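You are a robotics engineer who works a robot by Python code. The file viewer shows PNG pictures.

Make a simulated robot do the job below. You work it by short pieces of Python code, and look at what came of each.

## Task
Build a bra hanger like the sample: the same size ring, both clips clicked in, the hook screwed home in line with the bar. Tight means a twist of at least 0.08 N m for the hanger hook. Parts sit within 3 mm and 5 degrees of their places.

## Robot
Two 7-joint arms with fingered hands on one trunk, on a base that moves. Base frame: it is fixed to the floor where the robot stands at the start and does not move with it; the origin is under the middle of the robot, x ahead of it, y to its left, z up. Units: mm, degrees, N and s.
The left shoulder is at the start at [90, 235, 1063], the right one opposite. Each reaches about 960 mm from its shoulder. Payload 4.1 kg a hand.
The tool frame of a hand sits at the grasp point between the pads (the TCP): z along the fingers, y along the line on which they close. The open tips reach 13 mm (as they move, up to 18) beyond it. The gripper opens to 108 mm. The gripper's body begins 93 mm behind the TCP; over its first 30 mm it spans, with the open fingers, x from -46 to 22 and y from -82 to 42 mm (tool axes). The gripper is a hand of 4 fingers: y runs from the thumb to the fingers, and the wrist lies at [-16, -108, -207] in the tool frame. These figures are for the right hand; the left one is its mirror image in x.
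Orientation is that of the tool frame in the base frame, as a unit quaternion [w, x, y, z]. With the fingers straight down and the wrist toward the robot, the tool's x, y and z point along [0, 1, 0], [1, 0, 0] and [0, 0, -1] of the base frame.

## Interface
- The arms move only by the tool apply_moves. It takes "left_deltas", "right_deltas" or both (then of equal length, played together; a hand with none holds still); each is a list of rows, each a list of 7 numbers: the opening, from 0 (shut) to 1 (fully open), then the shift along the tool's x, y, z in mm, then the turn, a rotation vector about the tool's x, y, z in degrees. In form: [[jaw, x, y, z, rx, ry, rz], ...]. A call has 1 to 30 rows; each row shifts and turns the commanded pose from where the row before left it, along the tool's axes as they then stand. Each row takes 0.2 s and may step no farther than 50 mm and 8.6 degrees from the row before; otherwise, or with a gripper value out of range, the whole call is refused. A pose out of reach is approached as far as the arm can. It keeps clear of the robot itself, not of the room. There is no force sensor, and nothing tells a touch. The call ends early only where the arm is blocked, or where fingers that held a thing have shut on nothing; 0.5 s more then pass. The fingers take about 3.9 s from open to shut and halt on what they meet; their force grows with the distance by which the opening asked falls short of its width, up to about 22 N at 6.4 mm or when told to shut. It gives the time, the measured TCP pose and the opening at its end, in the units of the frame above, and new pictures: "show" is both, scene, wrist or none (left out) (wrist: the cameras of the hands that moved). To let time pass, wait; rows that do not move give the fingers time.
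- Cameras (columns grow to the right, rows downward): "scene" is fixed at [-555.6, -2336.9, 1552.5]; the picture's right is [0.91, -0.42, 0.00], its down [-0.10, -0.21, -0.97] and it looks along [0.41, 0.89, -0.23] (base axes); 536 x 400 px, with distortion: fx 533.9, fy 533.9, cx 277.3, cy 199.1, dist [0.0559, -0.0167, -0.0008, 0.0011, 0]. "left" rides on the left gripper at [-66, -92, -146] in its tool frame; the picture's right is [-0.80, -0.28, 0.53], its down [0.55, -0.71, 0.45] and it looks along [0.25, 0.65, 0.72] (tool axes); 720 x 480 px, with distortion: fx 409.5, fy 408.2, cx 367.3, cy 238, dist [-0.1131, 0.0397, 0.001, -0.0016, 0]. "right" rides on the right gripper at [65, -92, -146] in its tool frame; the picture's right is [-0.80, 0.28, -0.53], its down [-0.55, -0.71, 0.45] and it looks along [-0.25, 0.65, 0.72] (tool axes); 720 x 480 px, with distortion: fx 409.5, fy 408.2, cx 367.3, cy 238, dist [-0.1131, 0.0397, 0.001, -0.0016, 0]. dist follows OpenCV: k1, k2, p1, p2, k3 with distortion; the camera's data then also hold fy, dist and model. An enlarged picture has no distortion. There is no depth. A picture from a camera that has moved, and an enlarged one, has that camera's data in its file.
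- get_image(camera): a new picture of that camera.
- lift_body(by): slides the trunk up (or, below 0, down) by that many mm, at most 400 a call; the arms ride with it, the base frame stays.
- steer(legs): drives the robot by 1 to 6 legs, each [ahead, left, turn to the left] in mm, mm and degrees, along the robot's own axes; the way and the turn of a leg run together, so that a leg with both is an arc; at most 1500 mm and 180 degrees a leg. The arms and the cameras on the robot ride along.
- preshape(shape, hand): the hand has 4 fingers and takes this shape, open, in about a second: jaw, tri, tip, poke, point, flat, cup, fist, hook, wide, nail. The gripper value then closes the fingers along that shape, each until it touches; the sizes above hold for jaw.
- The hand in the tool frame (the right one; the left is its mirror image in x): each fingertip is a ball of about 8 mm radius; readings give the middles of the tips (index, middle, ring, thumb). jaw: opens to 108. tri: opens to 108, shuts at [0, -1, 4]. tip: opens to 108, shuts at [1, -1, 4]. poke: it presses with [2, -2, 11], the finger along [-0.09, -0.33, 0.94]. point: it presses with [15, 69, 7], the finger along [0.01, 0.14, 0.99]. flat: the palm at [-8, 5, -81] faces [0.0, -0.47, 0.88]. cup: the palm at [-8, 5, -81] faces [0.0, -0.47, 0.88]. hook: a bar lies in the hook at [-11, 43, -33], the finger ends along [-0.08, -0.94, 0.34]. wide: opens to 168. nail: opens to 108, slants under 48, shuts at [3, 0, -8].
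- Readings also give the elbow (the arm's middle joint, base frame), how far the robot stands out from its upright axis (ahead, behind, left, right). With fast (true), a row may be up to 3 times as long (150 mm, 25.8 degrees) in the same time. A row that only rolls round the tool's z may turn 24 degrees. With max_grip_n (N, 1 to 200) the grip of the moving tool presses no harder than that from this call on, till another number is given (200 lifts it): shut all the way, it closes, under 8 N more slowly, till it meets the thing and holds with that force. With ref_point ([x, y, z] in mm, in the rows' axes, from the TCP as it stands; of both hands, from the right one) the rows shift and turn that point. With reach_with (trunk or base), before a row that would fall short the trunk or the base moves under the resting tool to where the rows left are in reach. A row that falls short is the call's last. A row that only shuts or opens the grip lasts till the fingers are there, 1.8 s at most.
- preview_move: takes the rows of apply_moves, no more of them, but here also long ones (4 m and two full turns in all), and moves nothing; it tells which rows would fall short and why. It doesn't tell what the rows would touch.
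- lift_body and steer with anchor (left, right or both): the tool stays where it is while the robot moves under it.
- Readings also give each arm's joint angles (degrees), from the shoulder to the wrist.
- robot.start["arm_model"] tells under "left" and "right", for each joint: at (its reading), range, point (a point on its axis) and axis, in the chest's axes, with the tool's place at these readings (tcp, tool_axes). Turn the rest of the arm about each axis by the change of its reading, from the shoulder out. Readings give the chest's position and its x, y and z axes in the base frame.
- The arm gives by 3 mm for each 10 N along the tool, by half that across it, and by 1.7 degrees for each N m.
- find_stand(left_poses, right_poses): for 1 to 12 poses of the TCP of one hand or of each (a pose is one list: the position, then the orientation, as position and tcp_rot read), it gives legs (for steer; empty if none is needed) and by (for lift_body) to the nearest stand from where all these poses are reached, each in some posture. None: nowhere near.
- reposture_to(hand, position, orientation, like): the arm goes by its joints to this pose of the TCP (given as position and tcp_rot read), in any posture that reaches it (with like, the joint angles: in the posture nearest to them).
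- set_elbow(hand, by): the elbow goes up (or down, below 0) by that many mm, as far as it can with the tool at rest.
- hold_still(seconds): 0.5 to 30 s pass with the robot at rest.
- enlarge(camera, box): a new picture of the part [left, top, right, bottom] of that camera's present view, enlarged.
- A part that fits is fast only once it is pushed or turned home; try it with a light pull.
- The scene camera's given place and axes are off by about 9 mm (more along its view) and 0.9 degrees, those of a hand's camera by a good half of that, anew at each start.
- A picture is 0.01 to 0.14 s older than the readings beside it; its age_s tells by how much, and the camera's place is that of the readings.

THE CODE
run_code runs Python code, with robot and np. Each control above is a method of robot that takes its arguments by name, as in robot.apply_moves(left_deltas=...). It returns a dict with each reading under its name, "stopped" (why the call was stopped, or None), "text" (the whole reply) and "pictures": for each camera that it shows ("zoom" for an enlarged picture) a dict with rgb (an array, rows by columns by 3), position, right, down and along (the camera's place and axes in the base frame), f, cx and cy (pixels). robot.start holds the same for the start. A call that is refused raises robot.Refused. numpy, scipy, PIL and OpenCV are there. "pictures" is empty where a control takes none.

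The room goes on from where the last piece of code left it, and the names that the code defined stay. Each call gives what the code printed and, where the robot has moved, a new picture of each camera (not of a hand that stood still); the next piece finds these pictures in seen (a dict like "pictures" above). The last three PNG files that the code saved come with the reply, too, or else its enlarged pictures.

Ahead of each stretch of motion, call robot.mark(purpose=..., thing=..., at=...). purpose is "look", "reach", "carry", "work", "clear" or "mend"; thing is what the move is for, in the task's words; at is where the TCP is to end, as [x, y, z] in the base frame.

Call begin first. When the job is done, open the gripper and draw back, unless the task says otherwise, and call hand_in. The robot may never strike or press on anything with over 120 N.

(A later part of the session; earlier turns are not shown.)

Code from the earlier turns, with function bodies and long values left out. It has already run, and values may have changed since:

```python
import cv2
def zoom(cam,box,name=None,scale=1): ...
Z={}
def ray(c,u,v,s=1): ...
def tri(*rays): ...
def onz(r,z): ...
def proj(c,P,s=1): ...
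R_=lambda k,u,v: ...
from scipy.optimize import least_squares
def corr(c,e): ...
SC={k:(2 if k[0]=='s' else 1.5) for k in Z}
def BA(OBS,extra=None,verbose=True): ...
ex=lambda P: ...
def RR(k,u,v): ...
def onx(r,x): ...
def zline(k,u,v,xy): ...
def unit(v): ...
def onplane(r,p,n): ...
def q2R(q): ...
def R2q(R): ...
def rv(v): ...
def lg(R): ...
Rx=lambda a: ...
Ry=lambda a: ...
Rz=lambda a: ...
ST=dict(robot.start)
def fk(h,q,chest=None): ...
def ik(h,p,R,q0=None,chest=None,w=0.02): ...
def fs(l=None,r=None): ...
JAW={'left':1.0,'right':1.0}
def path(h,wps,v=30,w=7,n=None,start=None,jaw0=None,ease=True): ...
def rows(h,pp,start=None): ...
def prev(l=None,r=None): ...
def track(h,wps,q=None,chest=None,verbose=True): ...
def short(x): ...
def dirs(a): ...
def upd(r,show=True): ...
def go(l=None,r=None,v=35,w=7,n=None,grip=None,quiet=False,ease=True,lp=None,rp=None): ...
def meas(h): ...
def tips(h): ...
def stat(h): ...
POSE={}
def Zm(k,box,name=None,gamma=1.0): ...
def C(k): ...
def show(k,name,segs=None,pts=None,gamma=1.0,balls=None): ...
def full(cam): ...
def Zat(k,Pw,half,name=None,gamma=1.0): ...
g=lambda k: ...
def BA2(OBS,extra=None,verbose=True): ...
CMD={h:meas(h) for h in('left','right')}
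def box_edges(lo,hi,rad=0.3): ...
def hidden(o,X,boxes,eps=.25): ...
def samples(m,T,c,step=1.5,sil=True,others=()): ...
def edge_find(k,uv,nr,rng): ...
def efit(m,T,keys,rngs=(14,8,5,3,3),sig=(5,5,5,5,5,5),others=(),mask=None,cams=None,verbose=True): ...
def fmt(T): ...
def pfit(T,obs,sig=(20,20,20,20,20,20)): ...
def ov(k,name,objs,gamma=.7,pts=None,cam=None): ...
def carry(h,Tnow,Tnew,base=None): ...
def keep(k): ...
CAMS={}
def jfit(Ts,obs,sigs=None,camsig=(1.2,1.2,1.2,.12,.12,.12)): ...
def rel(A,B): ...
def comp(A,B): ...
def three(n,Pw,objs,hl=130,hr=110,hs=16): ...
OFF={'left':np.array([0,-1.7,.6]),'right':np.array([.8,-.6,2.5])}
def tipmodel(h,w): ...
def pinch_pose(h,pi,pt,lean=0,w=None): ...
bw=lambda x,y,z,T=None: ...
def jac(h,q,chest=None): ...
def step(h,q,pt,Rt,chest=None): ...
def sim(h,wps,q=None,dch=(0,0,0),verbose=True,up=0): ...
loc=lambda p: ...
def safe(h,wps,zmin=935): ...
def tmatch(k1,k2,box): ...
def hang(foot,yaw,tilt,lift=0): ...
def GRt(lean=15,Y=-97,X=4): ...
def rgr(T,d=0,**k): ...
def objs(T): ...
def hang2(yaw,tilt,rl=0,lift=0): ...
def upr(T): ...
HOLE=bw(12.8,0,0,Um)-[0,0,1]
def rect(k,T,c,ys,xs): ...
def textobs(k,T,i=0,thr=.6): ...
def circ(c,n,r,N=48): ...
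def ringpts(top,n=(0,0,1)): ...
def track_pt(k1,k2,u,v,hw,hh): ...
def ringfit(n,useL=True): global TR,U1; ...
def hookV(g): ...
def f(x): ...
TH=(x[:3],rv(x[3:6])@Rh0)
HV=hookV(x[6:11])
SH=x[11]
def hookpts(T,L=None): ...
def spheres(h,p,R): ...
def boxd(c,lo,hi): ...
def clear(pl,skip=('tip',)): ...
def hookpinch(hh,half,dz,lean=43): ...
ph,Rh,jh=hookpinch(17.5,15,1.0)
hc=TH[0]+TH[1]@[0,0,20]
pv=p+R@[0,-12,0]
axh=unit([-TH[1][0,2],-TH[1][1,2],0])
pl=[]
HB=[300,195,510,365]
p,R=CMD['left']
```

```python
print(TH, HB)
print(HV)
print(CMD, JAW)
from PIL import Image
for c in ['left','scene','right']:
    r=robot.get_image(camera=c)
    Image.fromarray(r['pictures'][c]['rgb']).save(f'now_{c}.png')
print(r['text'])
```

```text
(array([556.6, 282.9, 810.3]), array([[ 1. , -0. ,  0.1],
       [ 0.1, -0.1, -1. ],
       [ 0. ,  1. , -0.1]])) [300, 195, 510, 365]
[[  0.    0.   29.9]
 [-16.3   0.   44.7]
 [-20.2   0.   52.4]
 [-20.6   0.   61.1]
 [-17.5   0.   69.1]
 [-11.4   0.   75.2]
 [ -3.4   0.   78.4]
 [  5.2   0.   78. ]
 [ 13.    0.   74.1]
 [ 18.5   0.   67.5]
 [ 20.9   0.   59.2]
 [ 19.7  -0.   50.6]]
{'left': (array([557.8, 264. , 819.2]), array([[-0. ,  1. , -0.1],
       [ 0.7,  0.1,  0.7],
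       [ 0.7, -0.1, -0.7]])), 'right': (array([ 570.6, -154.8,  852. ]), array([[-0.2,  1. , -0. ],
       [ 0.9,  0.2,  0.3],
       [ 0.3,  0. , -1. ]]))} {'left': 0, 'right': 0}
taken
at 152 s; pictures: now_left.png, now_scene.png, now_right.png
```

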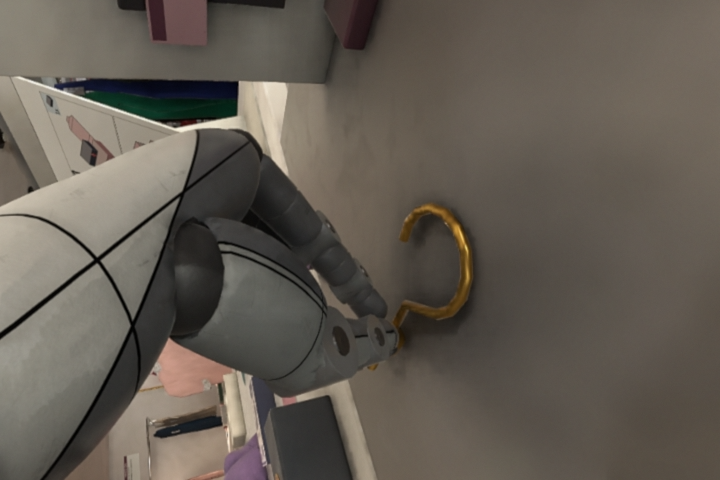

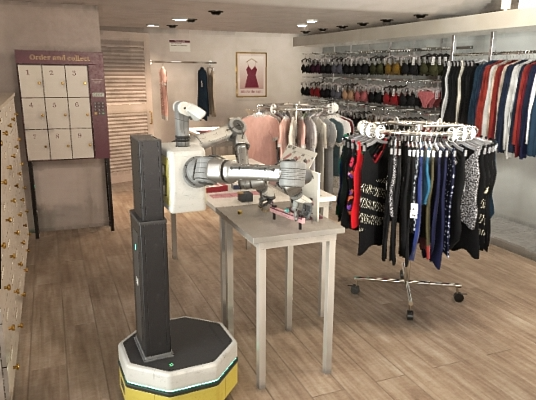

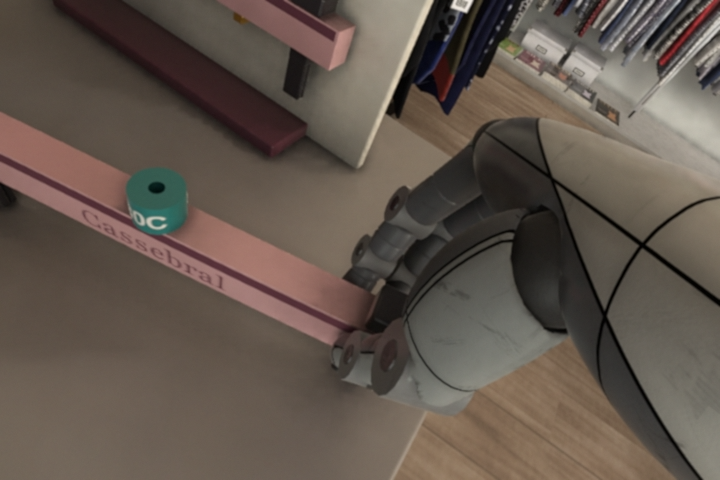

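```python
np.set_printoptions(precision=3,suppress=True)
print(TH); print(tips('left')); print(tips('right'))
```

```text
(array([556.611, 282.915, 810.313]), array([[ 0.99 , -0.017,  0.137],
       [ 0.136, -0.079, -0.988],
       [ 0.027,  0.997, -0.076]]))
[[566.395 268.357 814.904]
 [562.314 234.49  867.548]
 [559.15  242.017 886.176]
 [550.235 266.452 817.398]]
[[ 579.877 -142.941  852.497]
 [ 583.018 -162.188  847.155]
 [ 587.585 -178.627  847.02 ]
 [ 553.992 -158.325  850.501]]
at 152 s; pictures: none, as the robot has not moved
```

```python
Zm('l60',[310,180,550,390]);ov('l60','a.png',[],pts=hookpts(TH)[::2])
Zat('s60',TH[0]+TH[1]@[0,0,20],16);ov('s60','c.png',[],pts=hookpts(TH)[::2])
show('l60','b.png',gamma=.7)
am=robot.start['arm_model']['left']
print(am)
```

```text
{'at': [67.91, 56.57, -26.28, 118.85, 65.61, -109.93, 59.28], 'range': [[-66.0, 170.0], [-23.0, 147.0], [-147.0, 147.0], [2.0, 144.0], [-164.0, 164.0], [-115.0, 115.0], [-172.0, 172.0]], 'point': [[65.8, 165.8, 0.6], [85.8, 235.4, 13.6], [168.2, 314.9, 3.5], [379.0, 483.3, -1.1], [426.4, 408.8, 64.9], [510.3, 260.8, 225.2], [543.7, 260.8, 181.5]], 'axis': [[0.0012, -0.9554, -0.2954], [0.3725, -0.2737, 0.8867], [-0.7166, -0.692, 0.0874], [0.3638, -0.4778, -0.7996], [-0.1755, 0.8079, -0.5626], [-0.6829, -0.5115, -0.5216], [-0.6069, -0.0003, 0.7948]], 'slides': [False, False, False, False, False, False, False], 'tcp': [619.8, 244.6, 18.9], 'tool_axes': [[-0.0008, 1.0, -0.0003], [1.0, 0.0009, 0.0064], [0.0064, -0.0003, -1.0]]}
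at 152 s; pictures: a.png, c.png, b.png
```

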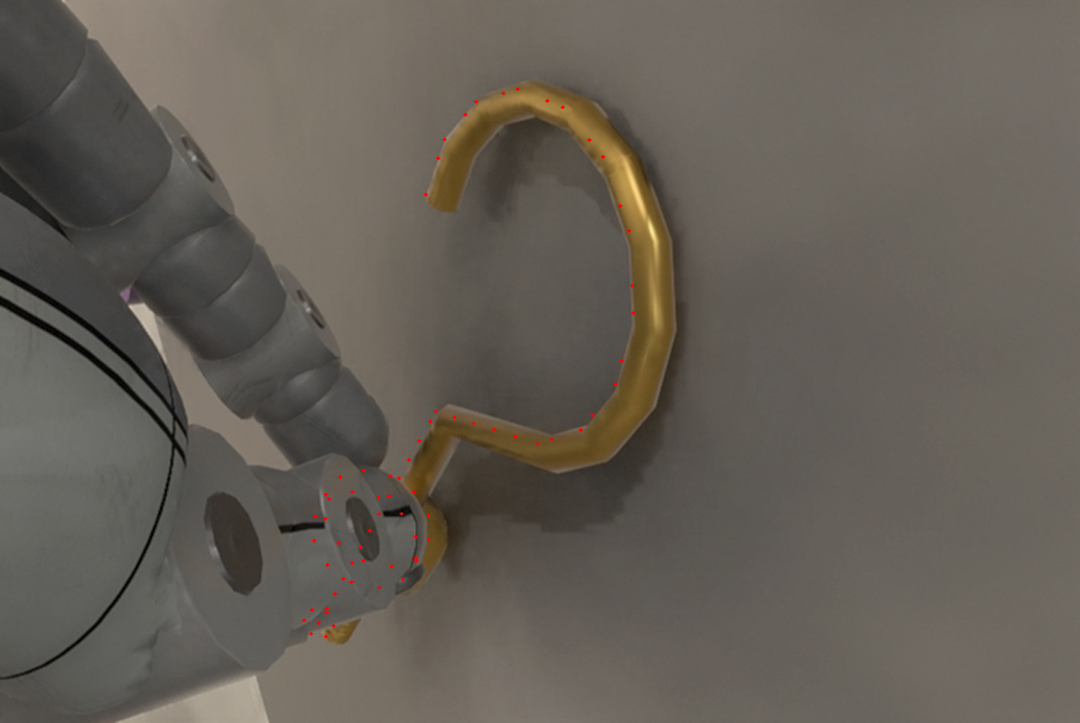

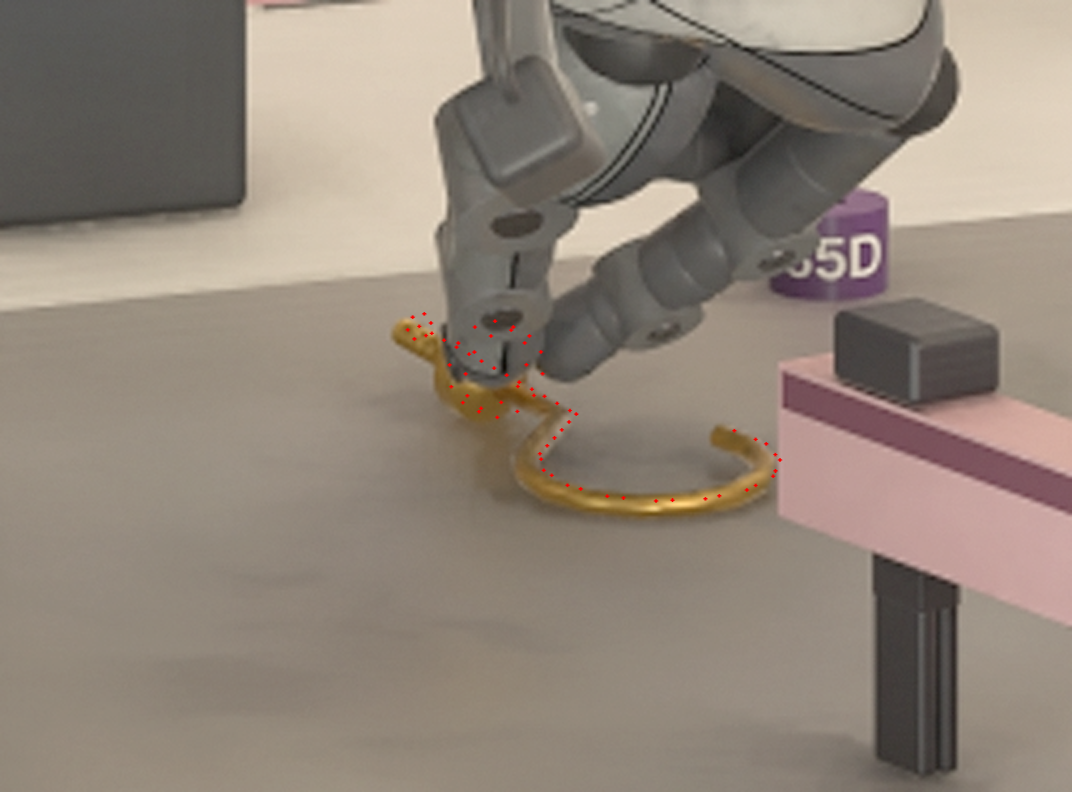

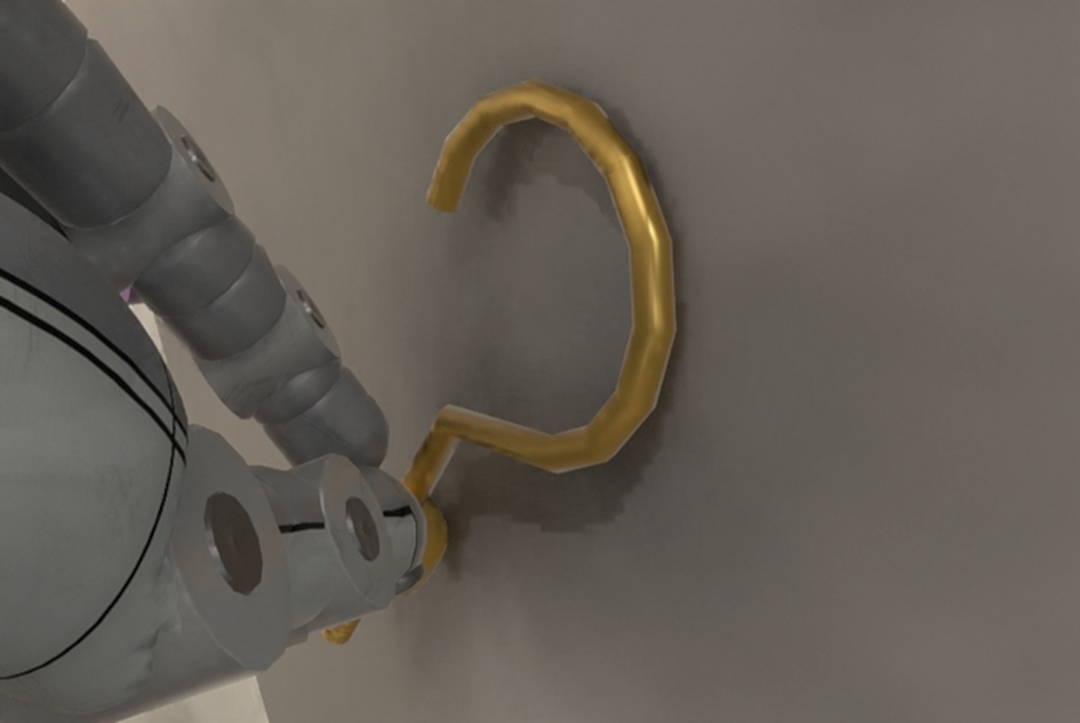

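```python
uv=[(447,420),(558,452),(598,443),(640,400),(655,325),(652,245),(625,165),(585,115),(530,98),(485,115),(456,148),(442,203)]
ob=[(0,'l60',tuple(HV[i]),*uv[i]) for i in range(12)]+[(0,'l60',(0,0,-SH),336,630),(0,'s60',(0,0,-SH),402,331),(0,'s60',tuple(HV[0]),563,419),(0,'s60',tuple(HV[-1]),718,436)]
TH_old=TH
THn,=jfit([TH],ob,sigs=[(5,5,.1,.1,.1,5)])
print(THn)
for k,f in(('l60','a.png'),('s60','c.png')):
    c=CAMS[k];pts=list(hookpts(THn)[::2])
    for a in tips('left')[[0,3]]:
        d=unit(a-c['position']);e1=unit(np.cross(d,[0.1,0.2,1]));e2=np.cross(d,e1)
        pts+=[a+8*(e1*np.cos(t)+e2*np.sin(t)) for t in np.linspace(0,2*np.pi,30)]
    ov(k,f,[],pts=pts,cam=c);print(k,c['position']-C(k)['position'])
```

```text
res [('l60', (np.float64(0.0), np.float64(0.0), np.float64(29.918942243466393)), [3.9, 1.6]), ('l60', (np.float64(-16.331378447605847), np.float64(0.0), np.float64(44.697034670901516)), [-2.1, 3.7]), ('l60', (np.float64(-20.646759719891495), np.float64(0.0), np.float64(61.05310740813661)), [-3.8, -3.0]), ('l60', (np.float64(-11.448332706944882), np.float64(0.0), np.float64(75.24932420693244)), [-2.4, -2.7]), ('l60', (np.float64(5.243307550410059), np.float64(0.0), np.float64(77.99391460077396)), [-3.8, 1.7]), ('l60', (np.float64(12.982804806379864), np.float64(0.0), np.float64(74.14299609375882)), [4.7, -0.2]), ('l60', (np.float64(18.503075011352916), np.float64(0.0), np.float64(67.49047717331051)), [7.0, -4.9]), ('l60', (np.float64(20.86050596824314), np.float64(0.0), np.float64(59.173511957179585)), [3.4, -0.1]), ('l60', (0, 0, np.float64(-23.664291492829815)), [-4.4, 2.6])] rms 1.40
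p [553.58, 282.13, 810.3] yaw,pitch,roll [7.75, -1.66, 94.34]
(array([553.584, 282.133, 810.298]), array([[ 0.99 , -0.018,  0.137],
       [ 0.135, -0.079, -0.988],
       [ 0.029,  0.997, -0.076]]))
l60 [-0.44 -0.07  0.97]
s60 [0.219 0.062 0.411]
at 152 s; pictures: a.png, c.png
```

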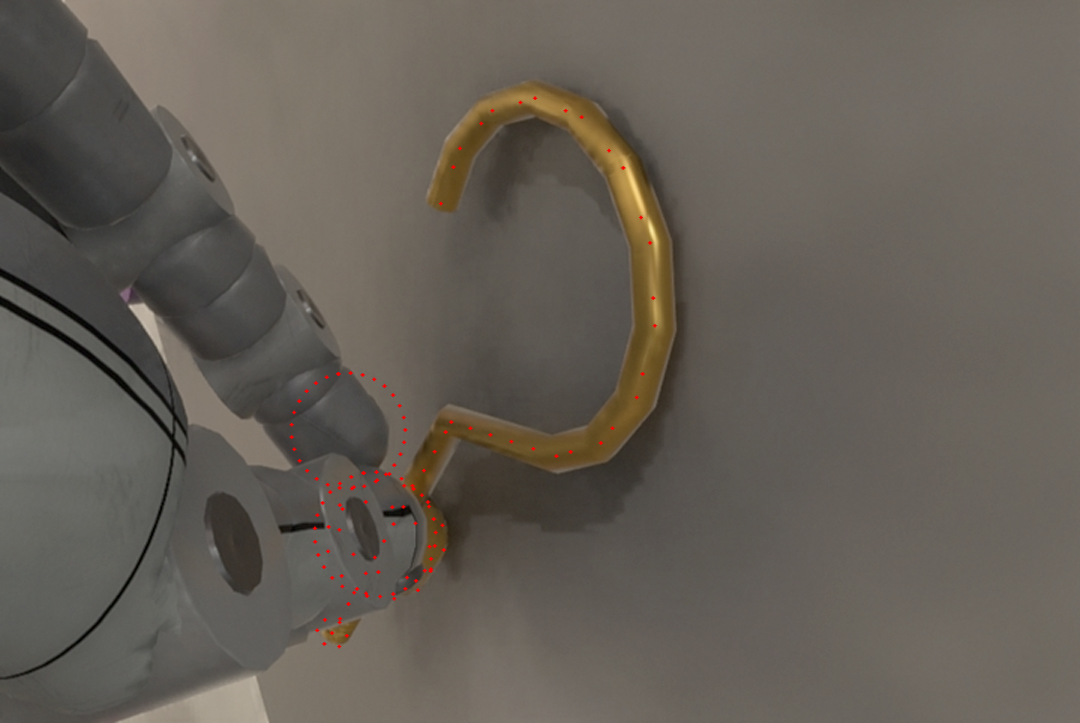

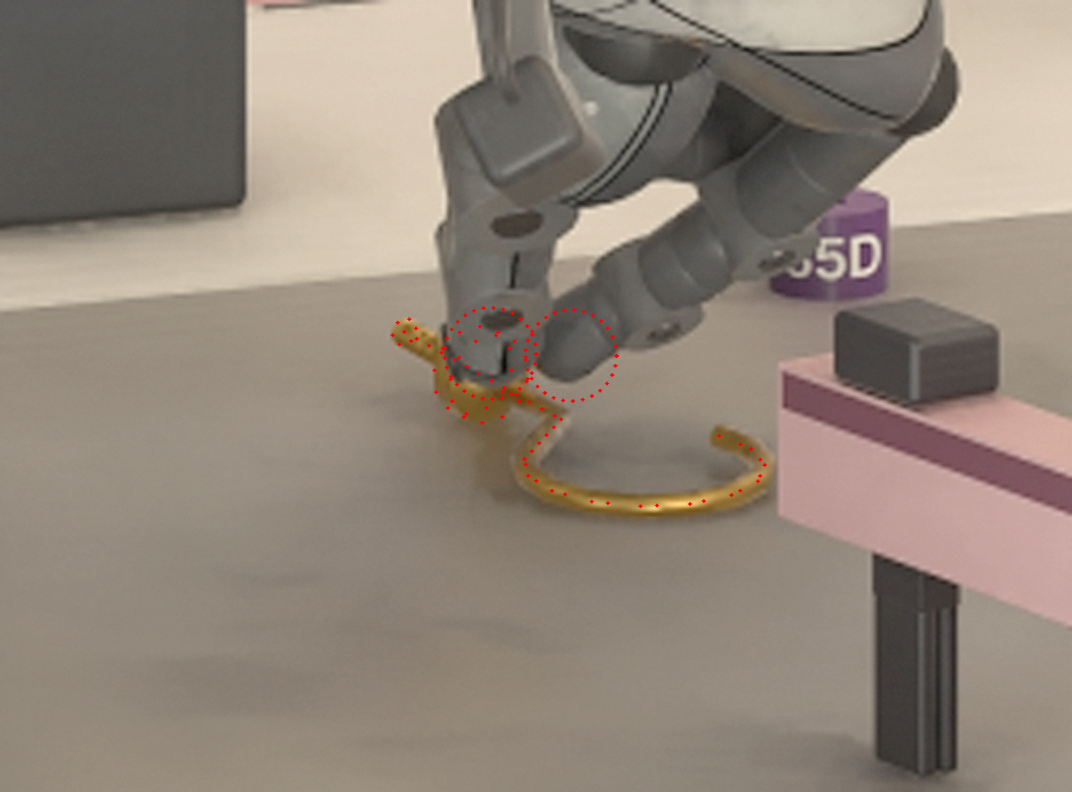

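```python
TH=THn
def collarpinch(hh,zt_,zi_,lean=43):
    c=TH[0]+TH[1]@[0,0,hh];a=unit([TH[1][0,0],TH[1][1,0],0]);zt=rv(a*lean)@[0,0,-1.];c=c+3*zt
    pi=c+15.7*a;pt=c-15.7*a;pi[2]=zi_;pt[2]=zt_
    return pinch_pose('left',pi,pt,lean=lean)
P1=collarpinch(3.4,811.2,808.2)
print(P1, lg(P1[1]@CMD['left'][1].T), OFF['left'], meas('left')[0]-CMD['left'][0])
for w in(0,8,16,22,28,34):
    i,t=tipmodel('left',w);W=lambda x:P1[0]+OFF['left']+P1[1]@x
    print(w,i,t,'world',W(i),W(t),'hook',TH[1].T@(W(i)-TH[0]),TH[1].T@(W(t)-TH[0]))
```

```text
(array([553.49 , 278.038, 812.058]), array([[-0.065,  0.991, -0.12 ],
       [ 0.73 ,  0.129,  0.671],
       [ 0.681, -0.044, -0.731]]), np.float64(0.15317580131645947)) [ 0.242 -1.553  0.166] [1.  0.5 0.3] [1.199 2.204 0.252]
0 [-0.6  7.2  4.2] [-0.8 -7.8  2.9] world [561.156 281.852 808.562] [546.466 278.892 810.036] hook [ 7.412 -1.847  1.444] [-7.494  0.125  2.248]
8 [-0.6 11.2  4.2] [ -0.363 -11.8     2.9  ] world [565.119 282.37  808.386] [542.475 278.693 810.51 ] hook [11.401 -2.136  1.487] [-11.46    0.686   1.863]
16 [-0.6 15.2  4.2] [  0.33 -15.8    2.9 ] world [569.081 282.887 808.21 ] [538.468 278.681 811.157] hook [15.39  -2.425  1.531] [-15.413   1.405   1.279]
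22 [-0.6 18.2  4.2] [  0.87 -18.8    2.9 ] world [572.053 283.276 808.078] [535.461 278.686 811.656] hook [18.382 -2.642  1.563] [-18.376   1.958   0.825]
28 [-0.6 21.2  4.2] [  1.41 -21.8    2.9 ] world [575.025 283.664 807.946] [532.454 278.692 812.156] hook [21.374 -2.858  1.596] [-21.339   2.511   0.37 ]
34 [-0.6 24.2  4.2] [  2.  -24.8   2.9] world [577.997 284.052 807.814] [529.444 278.734 812.689] hook [24.366 -3.075  1.628] [-24.299   3.094  -0.123]
at 152 s; pictures: none, as the robot has not moved
```

```python
robot.mark(purpose='mend',thing='hanger hook',at=[float(x) for x in P1[0]])
p0=CMD['left'][0]
go(l=[(p0+[-2,1,-.5],P1[1],24/108),(P1[0]+[0,-.5,.5],P1[1],28/108,5)],v=6)
def hk(n,T=None,box=[310,180,550,390],balls=True):
    T=T or TH
    Zm('l%d'%n,box);Zat('s%d'%n,T[0]+T[1]@[0,0,20],16)
    for k,f in(('l%d'%n,'a.png'),('s%d'%n,'c.png')):
        c=C(k);pts=list(hookpts(T)[::3])
        for a in (tips('left')[[0,3]] if balls else []):
            d=unit(a-c['position']);e1=unit(np.cross(d,[0.1,0.2,1]));e2=np.cross(d,e1)
            pts+=[a+8*(e1*np.cos(t)+e2*np.sin(t)) for t in np.linspace(0,2*np.pi,20)]
        ov(k,f,[],pts=pts,cam=c)
    print('tips in hook frame',(tips('left')[[0,3]]-T[0])@T[1], 'z',tips('left')[[0,3],2])
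hk(61)
```

```text
t 153.8 left pos [554.8 279.2 813.7] err [1.31  1.662 1.142] rot err [0.15, -0.36, -0.06] w 25.9 
  q [98.4, 46.5, -128.6, 128.5, 48.5, -92.0, 105.0] elbow [436.7, 380.5, 1222.3] chest [4.2, -1.3, 1118.3] 
  tips [[-0.9, 21.1, 3.7], [10.9, -3.2, -50.7], [27.5, -8.2, -60.4], [1.3, -21.1, 3.0]]
tips in hook frame [[ 21.752  -1.229   1.434]
 [-20.213   3.459  -0.326]] z [809.593 813.187]
at 154 s; pictures: scene, left, a.png, c.png
```

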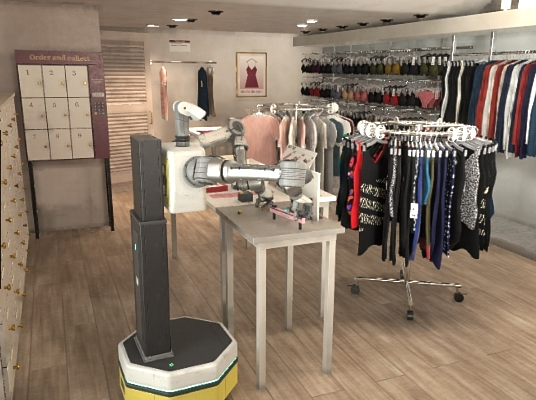

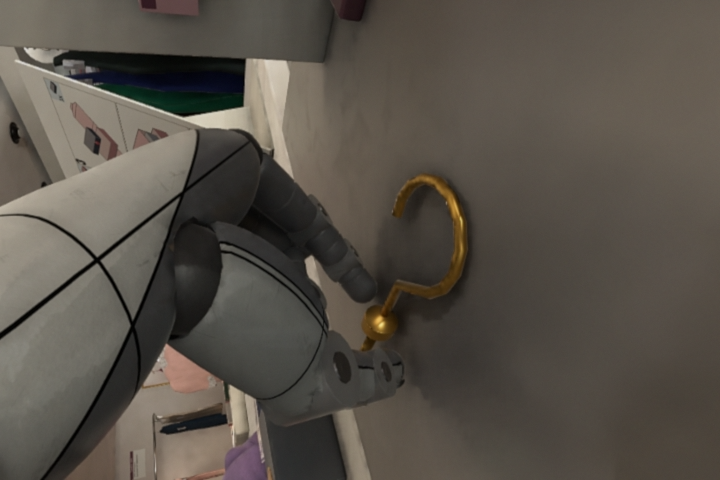

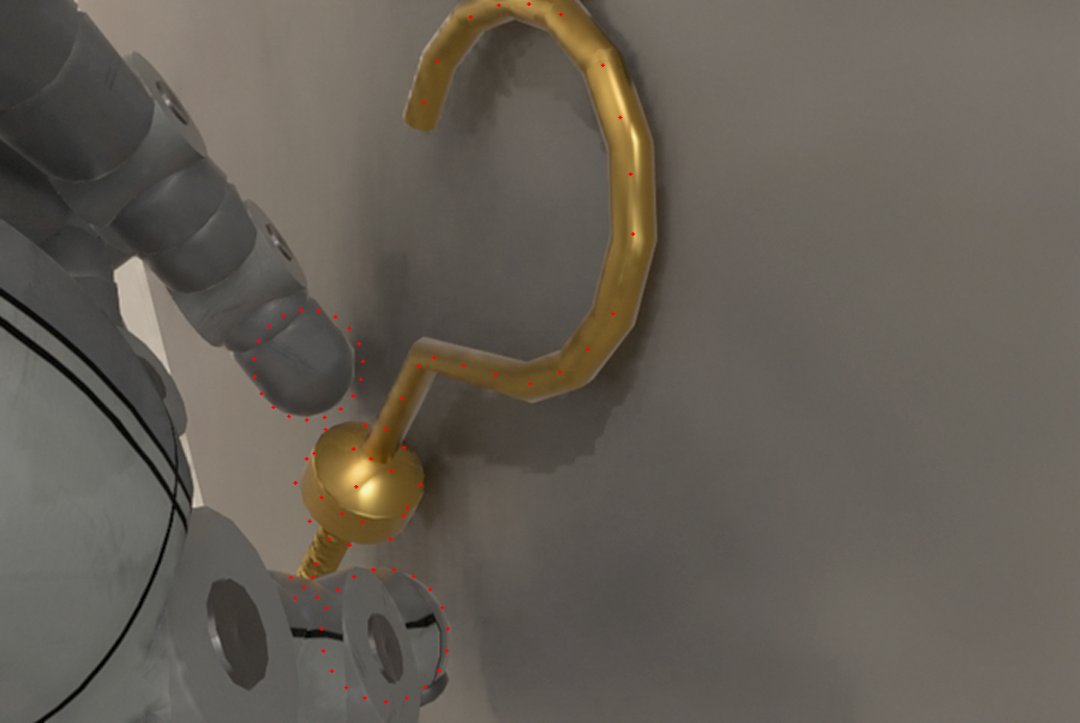

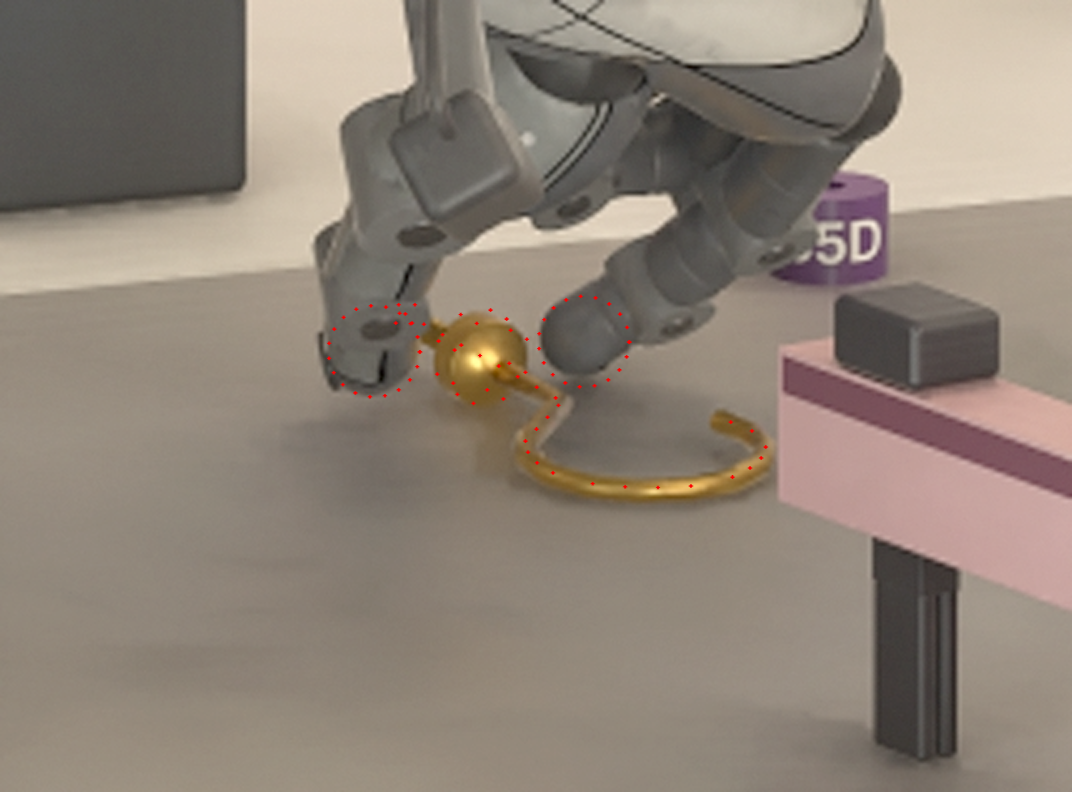

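```python
p,R=CMD['left'];p2=p+[-.3,-.8,-1.4]
robot.mark(purpose='reach',thing='hanger hook',at=[float(x) for x in p2])
go(lp=[(p2,R,24/108),(p2,R,0),(p2,R,0)],grip=6)
hk(62)
```

```text
t 155.7 left pos [554.3 277.5 812.4] err [1.11  0.762 1.242] rot err [0.23, -0.43, -0.1] w 10.4 
  q [98.3, 46.2, -128.6, 128.4, 48.4, -92.2, 105.2] elbow [438.8, 380.9, 1221.5] chest [4.0, -1.4, 1118.3] 
  tips [[-1.9, 12.6, 4.6], [10.1, -4.2, -57.6], [27.1, -7.2, -65.9], [-0.2, -14.0, 2.7]]
tips in hook frame [[ 12.428  -3.129   3.262]
 [-13.95    1.12    2.813]] z [807.292 810.799]
at 156 s; pictures: scene, left, a.png, c.png
```

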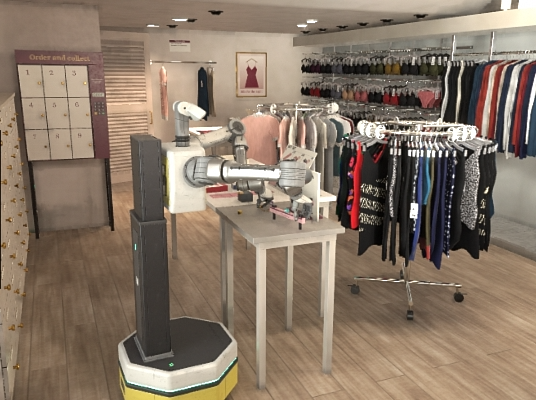

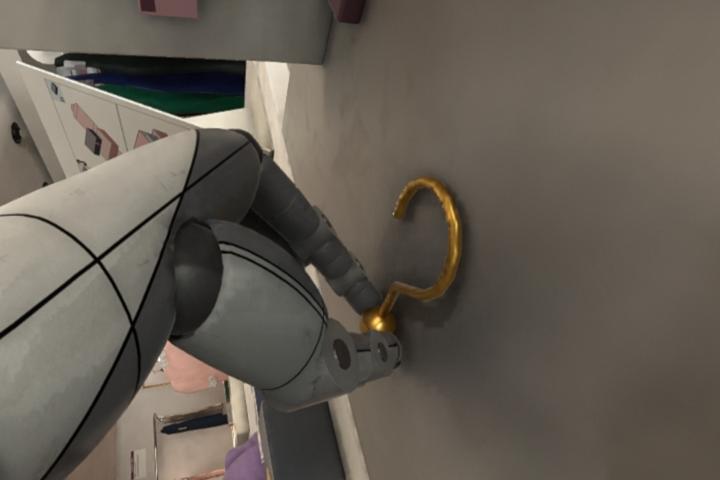

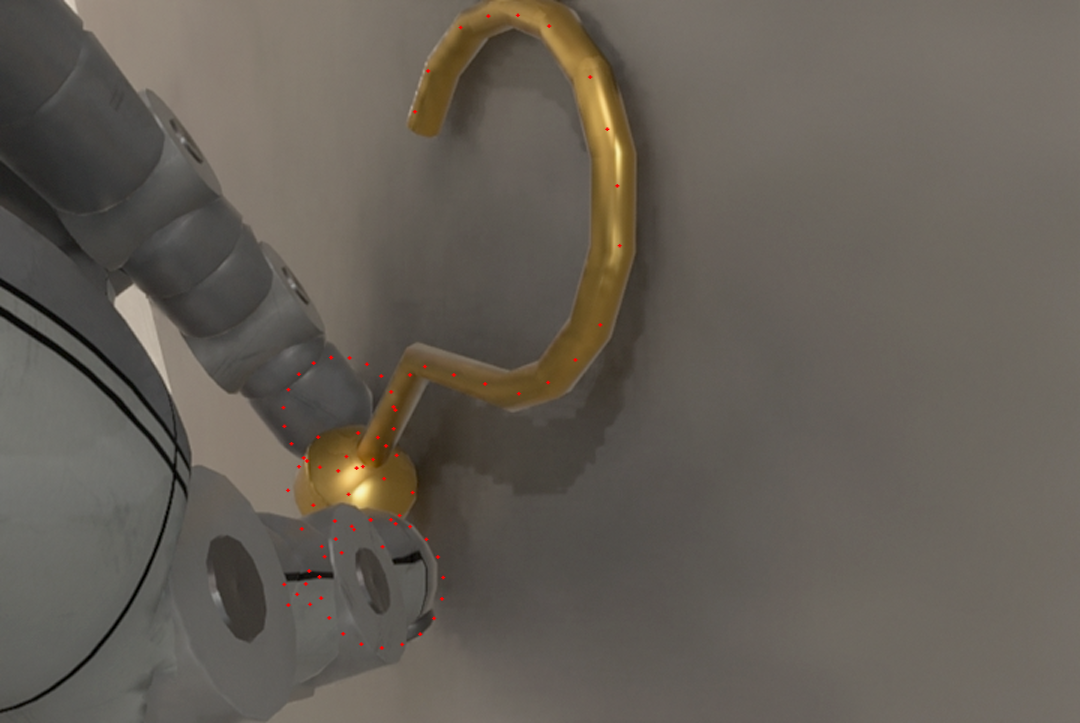

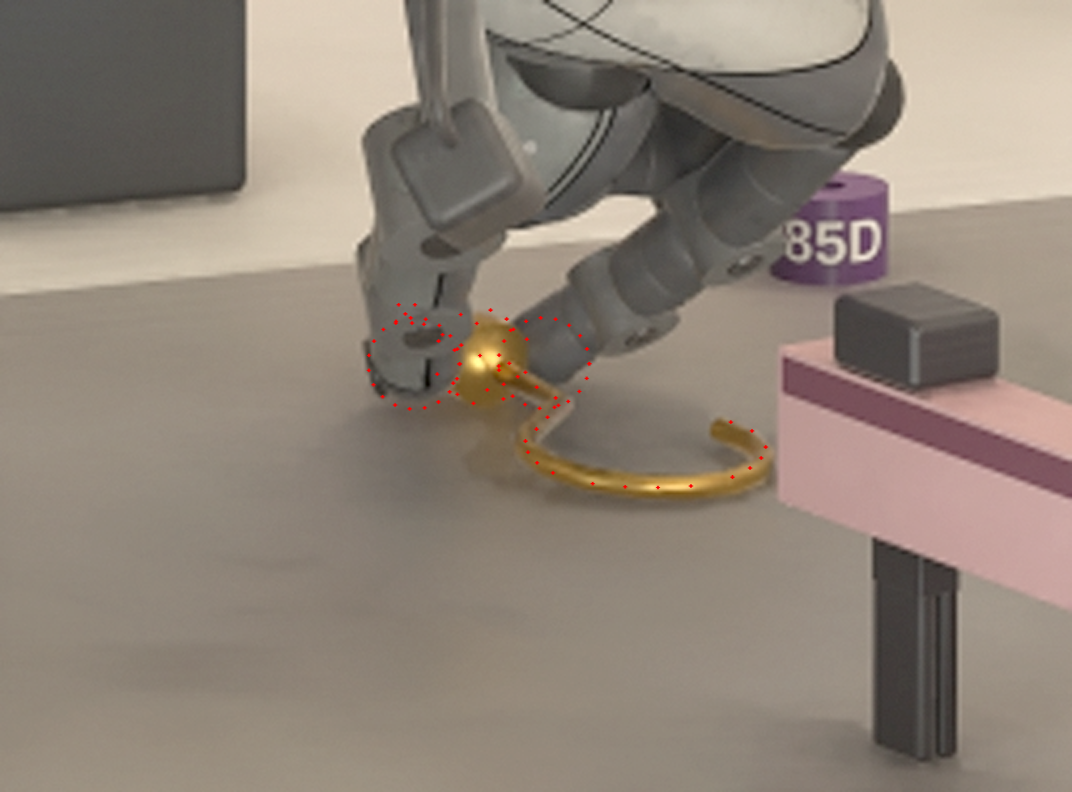

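```python
p,R=CMD['left']
robot.mark(purpose='carry',thing='hanger hook',at=[float(x) for x in p+[0,0,10]])
go(lp=[(p+[0,0,3],R,0),(p+[0,0,10],R,0)])
hk(63,(TH[0]+[0,0,9],TH[1]),balls=False)
```

```text
t 156.6 left pos [555.  277.8 822.1] err [1.81  1.062 0.942] rot err [0.15, -0.36, -0.06] w 8.4 
  q [99.2, 47.1, -128.2, 129.2, 49.1, -92.3, 104.5] elbow [435.3, 383.6, 1226.5] chest [4.0, -1.4, 1118.3] 
  tips [[-1.9, 12.6, 4.6], [9.2, -3.5, -58.7], [26.8, -6.1, -66.4], [0.4, -14.6, 2.6]]
tips in hook frame [[ 13.173  -2.487   3.009]
 [-13.763   2.291   2.156]] z [816.973 821.021]
at 157 s; pictures: scene, left, a.png, c.png
```

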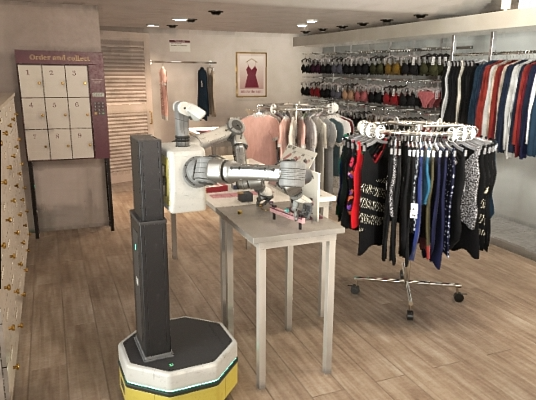

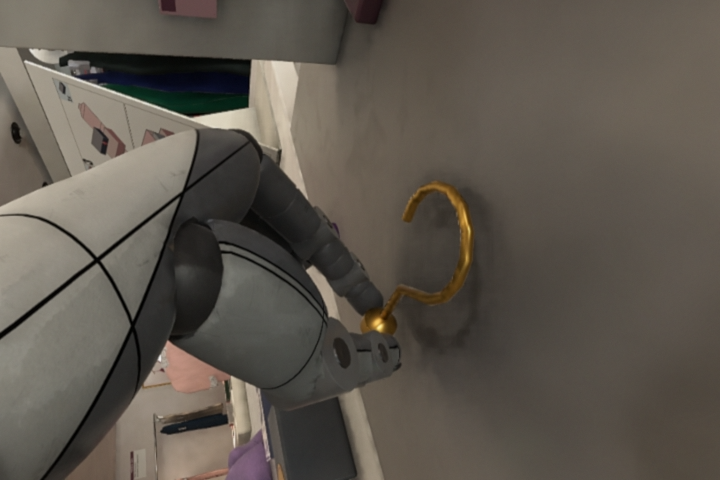

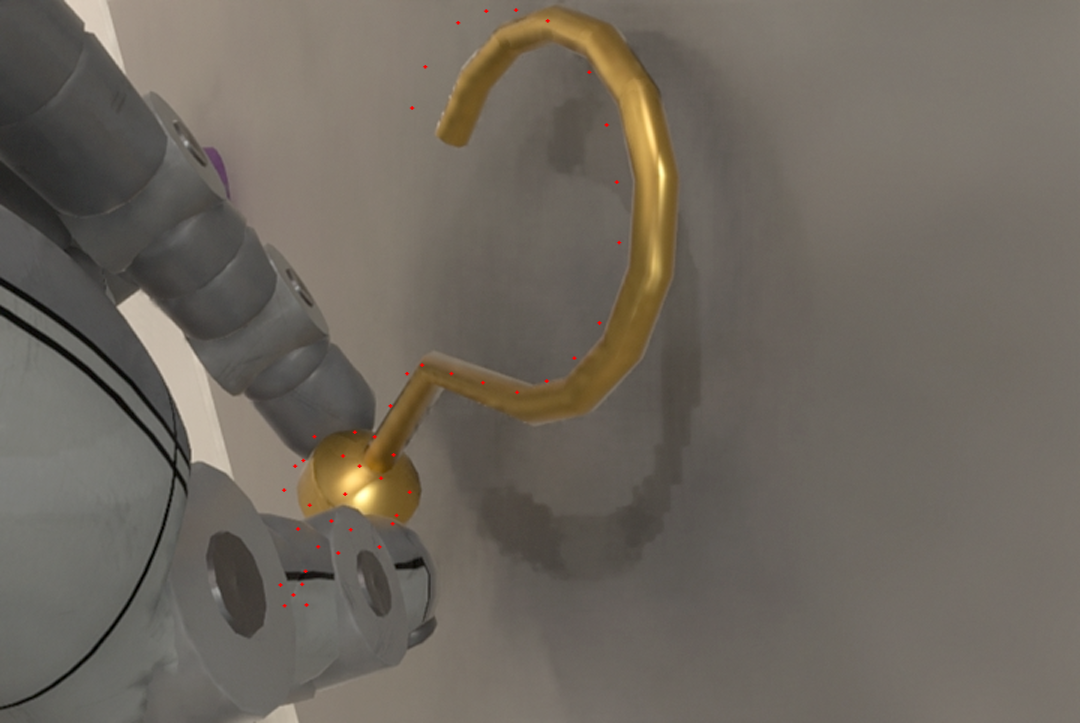

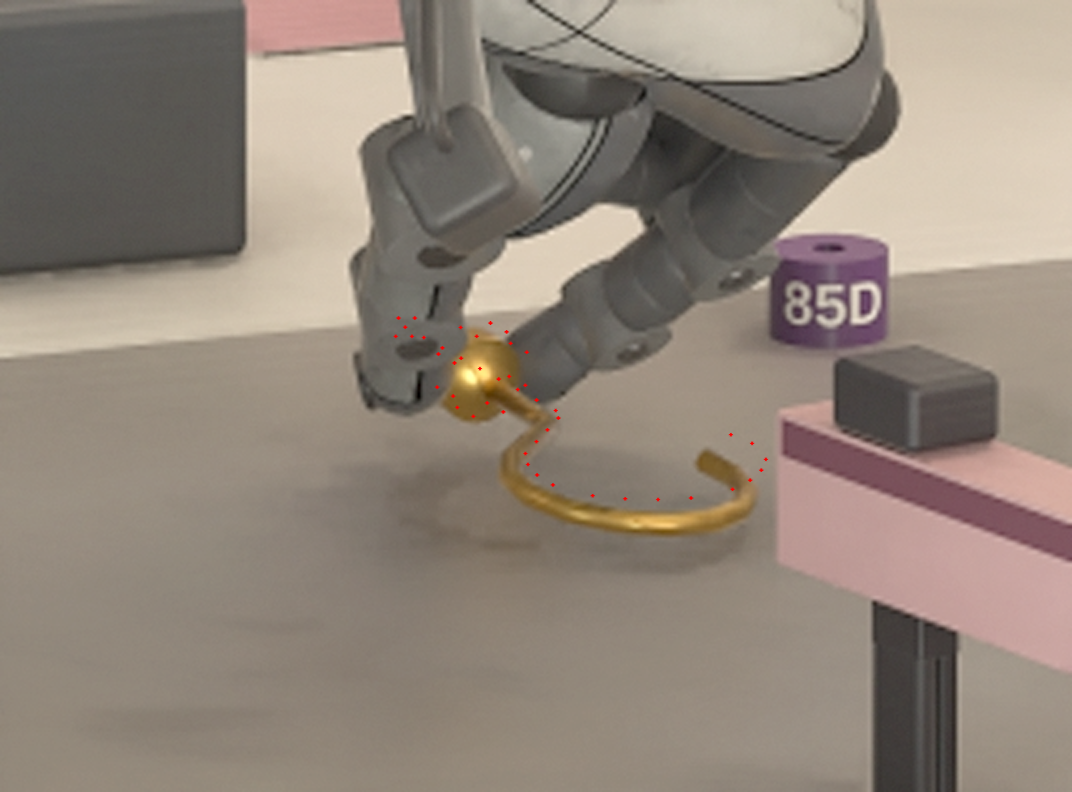

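```python
from scipy.ndimage import distance_transform_edt as edt, map_coordinates as mapc, gaussian_filter as gf
def gold(k):
    im=cv2.resize(Z[k]['rgb'],None,fx=SC[k],fy=SC[k],interpolation=cv2.INTER_CUBIC);h=cv2.cvtColor(im,cv2.COLOR_RGB2HSV).astype(int)
    return (h[...,0]>12)&(h[...,0]<30)&(h[...,1]>(105 if k[0]=='s' else 95))&(h[...,2]>25)
def wirepts():
    V=np.concatenate([[[0,0,17]],HV]);return np.concatenate([np.linspace(a,b,max(2,int(np.linalg.norm(b-a)/2.5)),endpoint=False) for a,b in zip(V[:-1],V[1:])])
WP=wirepts()
def wireobs(k,T,c,rng,shank=True):
    """centre of the gold run across the wire, at each model sample"""
    M=gold(k).astype(float);out=[]
    S=[(a,b-a) for a,b in zip(WP[:-1],WP[1:]) if np.linalg.norm(a-HV[0])>3.5]+([(np.array([0,0,z]),np.array([0,0,1.])) for z in np.arange(-21,-8,2.5)] if shank else [])
    for a,d in S:
        P=T[0]+T[1]@a;u=proj(c,P,SC[k])[0];t=proj(c,P+T[1]@unit(d),SC[k])[0]-u
        ppm=c['f']*SC[k]/((P-c['position'])@c['along'])
        if np.linalg.norm(t)<.25*ppm: continue
        t=unit(t);n=np.array([-t[1],t[0]]);s=np.arange(-(rng+4)*ppm,(rng+4)*ppm,.5);q=u+s[:,None]*n
        m=mapc(M,[q[:,1],q[:,0]],order=1)>.5;m=np.convolve(m,np.ones(5),'same')>2.5;e=np.flatnonzero(np.diff(np.r_[0,m,0])).reshape(-1,2)
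        wd=5 if a[2]<0 else 4.2
        cs=[(s[i]+s[j-1])/2 for i,j in e if i>0 and j<len(s) and .6*wd<(j-i)*.5/ppm<1.35*wd]
        if cs:
            o=min(cs,key=abs);out.append((k,a,n,u+o*n,ppm))
    return out
def hookfit(T,keys,pobs=(),rngs=(6,3,2,1.5),sig=(6,6,6,12,12,12),cams=None,names=('a.png','c.png','b.png'),verbose=True):
    T0=T;cams=cams or {};Cs={k:cams.get(k) or C(k) for k in keys};x=np.zeros(6+3*len(keys))
    mk=lambda x:(T0[0]+x[:3],rv(x[3:6])@T0[1])
    def mc(x,k):
        c=dict(Cs[k]);c['position']=c['position']+x[6+3*keys.index(k):][:3];return c
    sg=np.r_[sig,np.ravel([[.05 if k in cams else .6 if k[0]=='s' else 1.]*3 for k in keys])]
    for rng in rngs:
        O=sum([wireobs(k,mk(x),mc(x,k),rng) for k in keys],[])
        def f(x):
            p,R=mk(x);cc={k:mc(x,k) for k in keys}
            return np.concatenate([[(proj(cc[k],p+R@a,SC[k])[0]-u)@n/ppm/.35 for k,a,n,u,ppm in O]]+[(proj(cc[k],p+R@np.array(X,float),SC[k])[0]-[u,v])/2 for k,X,u,v in pobs]+[x/sg])
        s=least_squares(f,x,loss='soft_l1');x=s.x
    T=mk(x);sd=np.sqrt(np.diag(np.linalg.inv(s.jac.T@s.jac)))
    for k,nm in zip(keys,names):
        CAMS[k]=mc(x,k)
        if nm: ov(k,nm,[],pts=hookpts(T)[::2],cam=CAMS[k])
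    if verbose: print('hook',np.round(T[0],1),'axis',T[1][:,2],'X',T[1][:,0],'n',{k:sum(o[0]==k for o in O) for k in keys},'rms %.2f'%(.35*np.sqrt(np.mean(s.fun[:len(O)]**2))),'sd',np.round(sd[:6],2),'camshift',np.round(x[6:],1))
    return T
def inhand(T,k):
    p,R=POSE[k]['left'];g=rel((p+CAMS[k]['position']-C(k)['position'],R),T);print('  in hand',np.round(g[0],1),'axis',g[1][:,2],'lean %.1f'%np.degrees(np.arccos(-g[1][2,2])),'X',g[1][:,0]);return g
T62=hookfit(TH,['l62','s62']);G62=inhand(T62,'l62')
T63=hookfit((TH[0]+[0,0,9],rv([4,0,0])@TH[1]),['l63','s63']);G63=inhand(T63,'l63')
upd(robot.hold_still(seconds=.5));HB=[300,165,555,390]
hk(64,T63,HB,balls=False);print(ST['time_s'],ST['left_width'])
T64=hookfit(T63,['l64','s64']);G64=inhand(T64,'l64')
```

```text
hook [553.2 283.  810.6] axis [ 0.144 -0.985 -0.094] X [ 0.988  0.148 -0.045] n {'l62': 37, 's62': 31} rms 0.22 sd [0.84 1.12 0.67 0.3  0.32 0.54] camshift [-0.5  0.2  0.3  0.2 -0.1 -0.1]
  in hand [2.4 0.2 5.1] axis [-0.79   0.02  -0.612] lean 52.2 X [0.009 1.    0.021]
hook [552.5 283.8 818.8] axis [ 0.115 -0.984 -0.139] X [ 0.99   0.125 -0.061] n {'l63': 39, 's63': 38} rms 0.16 sd [0.86 1.14 0.69 0.3  0.31 0.48] camshift [-0.9  0.4  0.5  0.3 -0.1 -0.2]
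  in hand [ 1.6 -0.7  6.8] axis [-0.819 -0.007 -0.574] lean 55.0 X [-0.018  1.     0.015]
tips in hook frame [[ 14.329  -0.255   4.543]
 [-12.934   2.118   4.03 ]] z [817.058 821.131]
157.1 8.9
hook [552.9 283.8 818.9] axis [ 0.111 -0.984 -0.14 ] X [ 0.992  0.119 -0.051] n {'l64': 39, 's64': 37} rms 0.16 sd [0.85 1.15 0.68 0.31 0.3  0.46] camshift [-0.9  0.4  0.5  0.3 -0.1 -0.2]
  in hand [ 1.6 -0.5  6.7] axis [-0.82  -0.013 -0.572] lean 55.1 X [-0.017  1.     0.002]
at 157 s; pictures: scene, a.png, c.png
```

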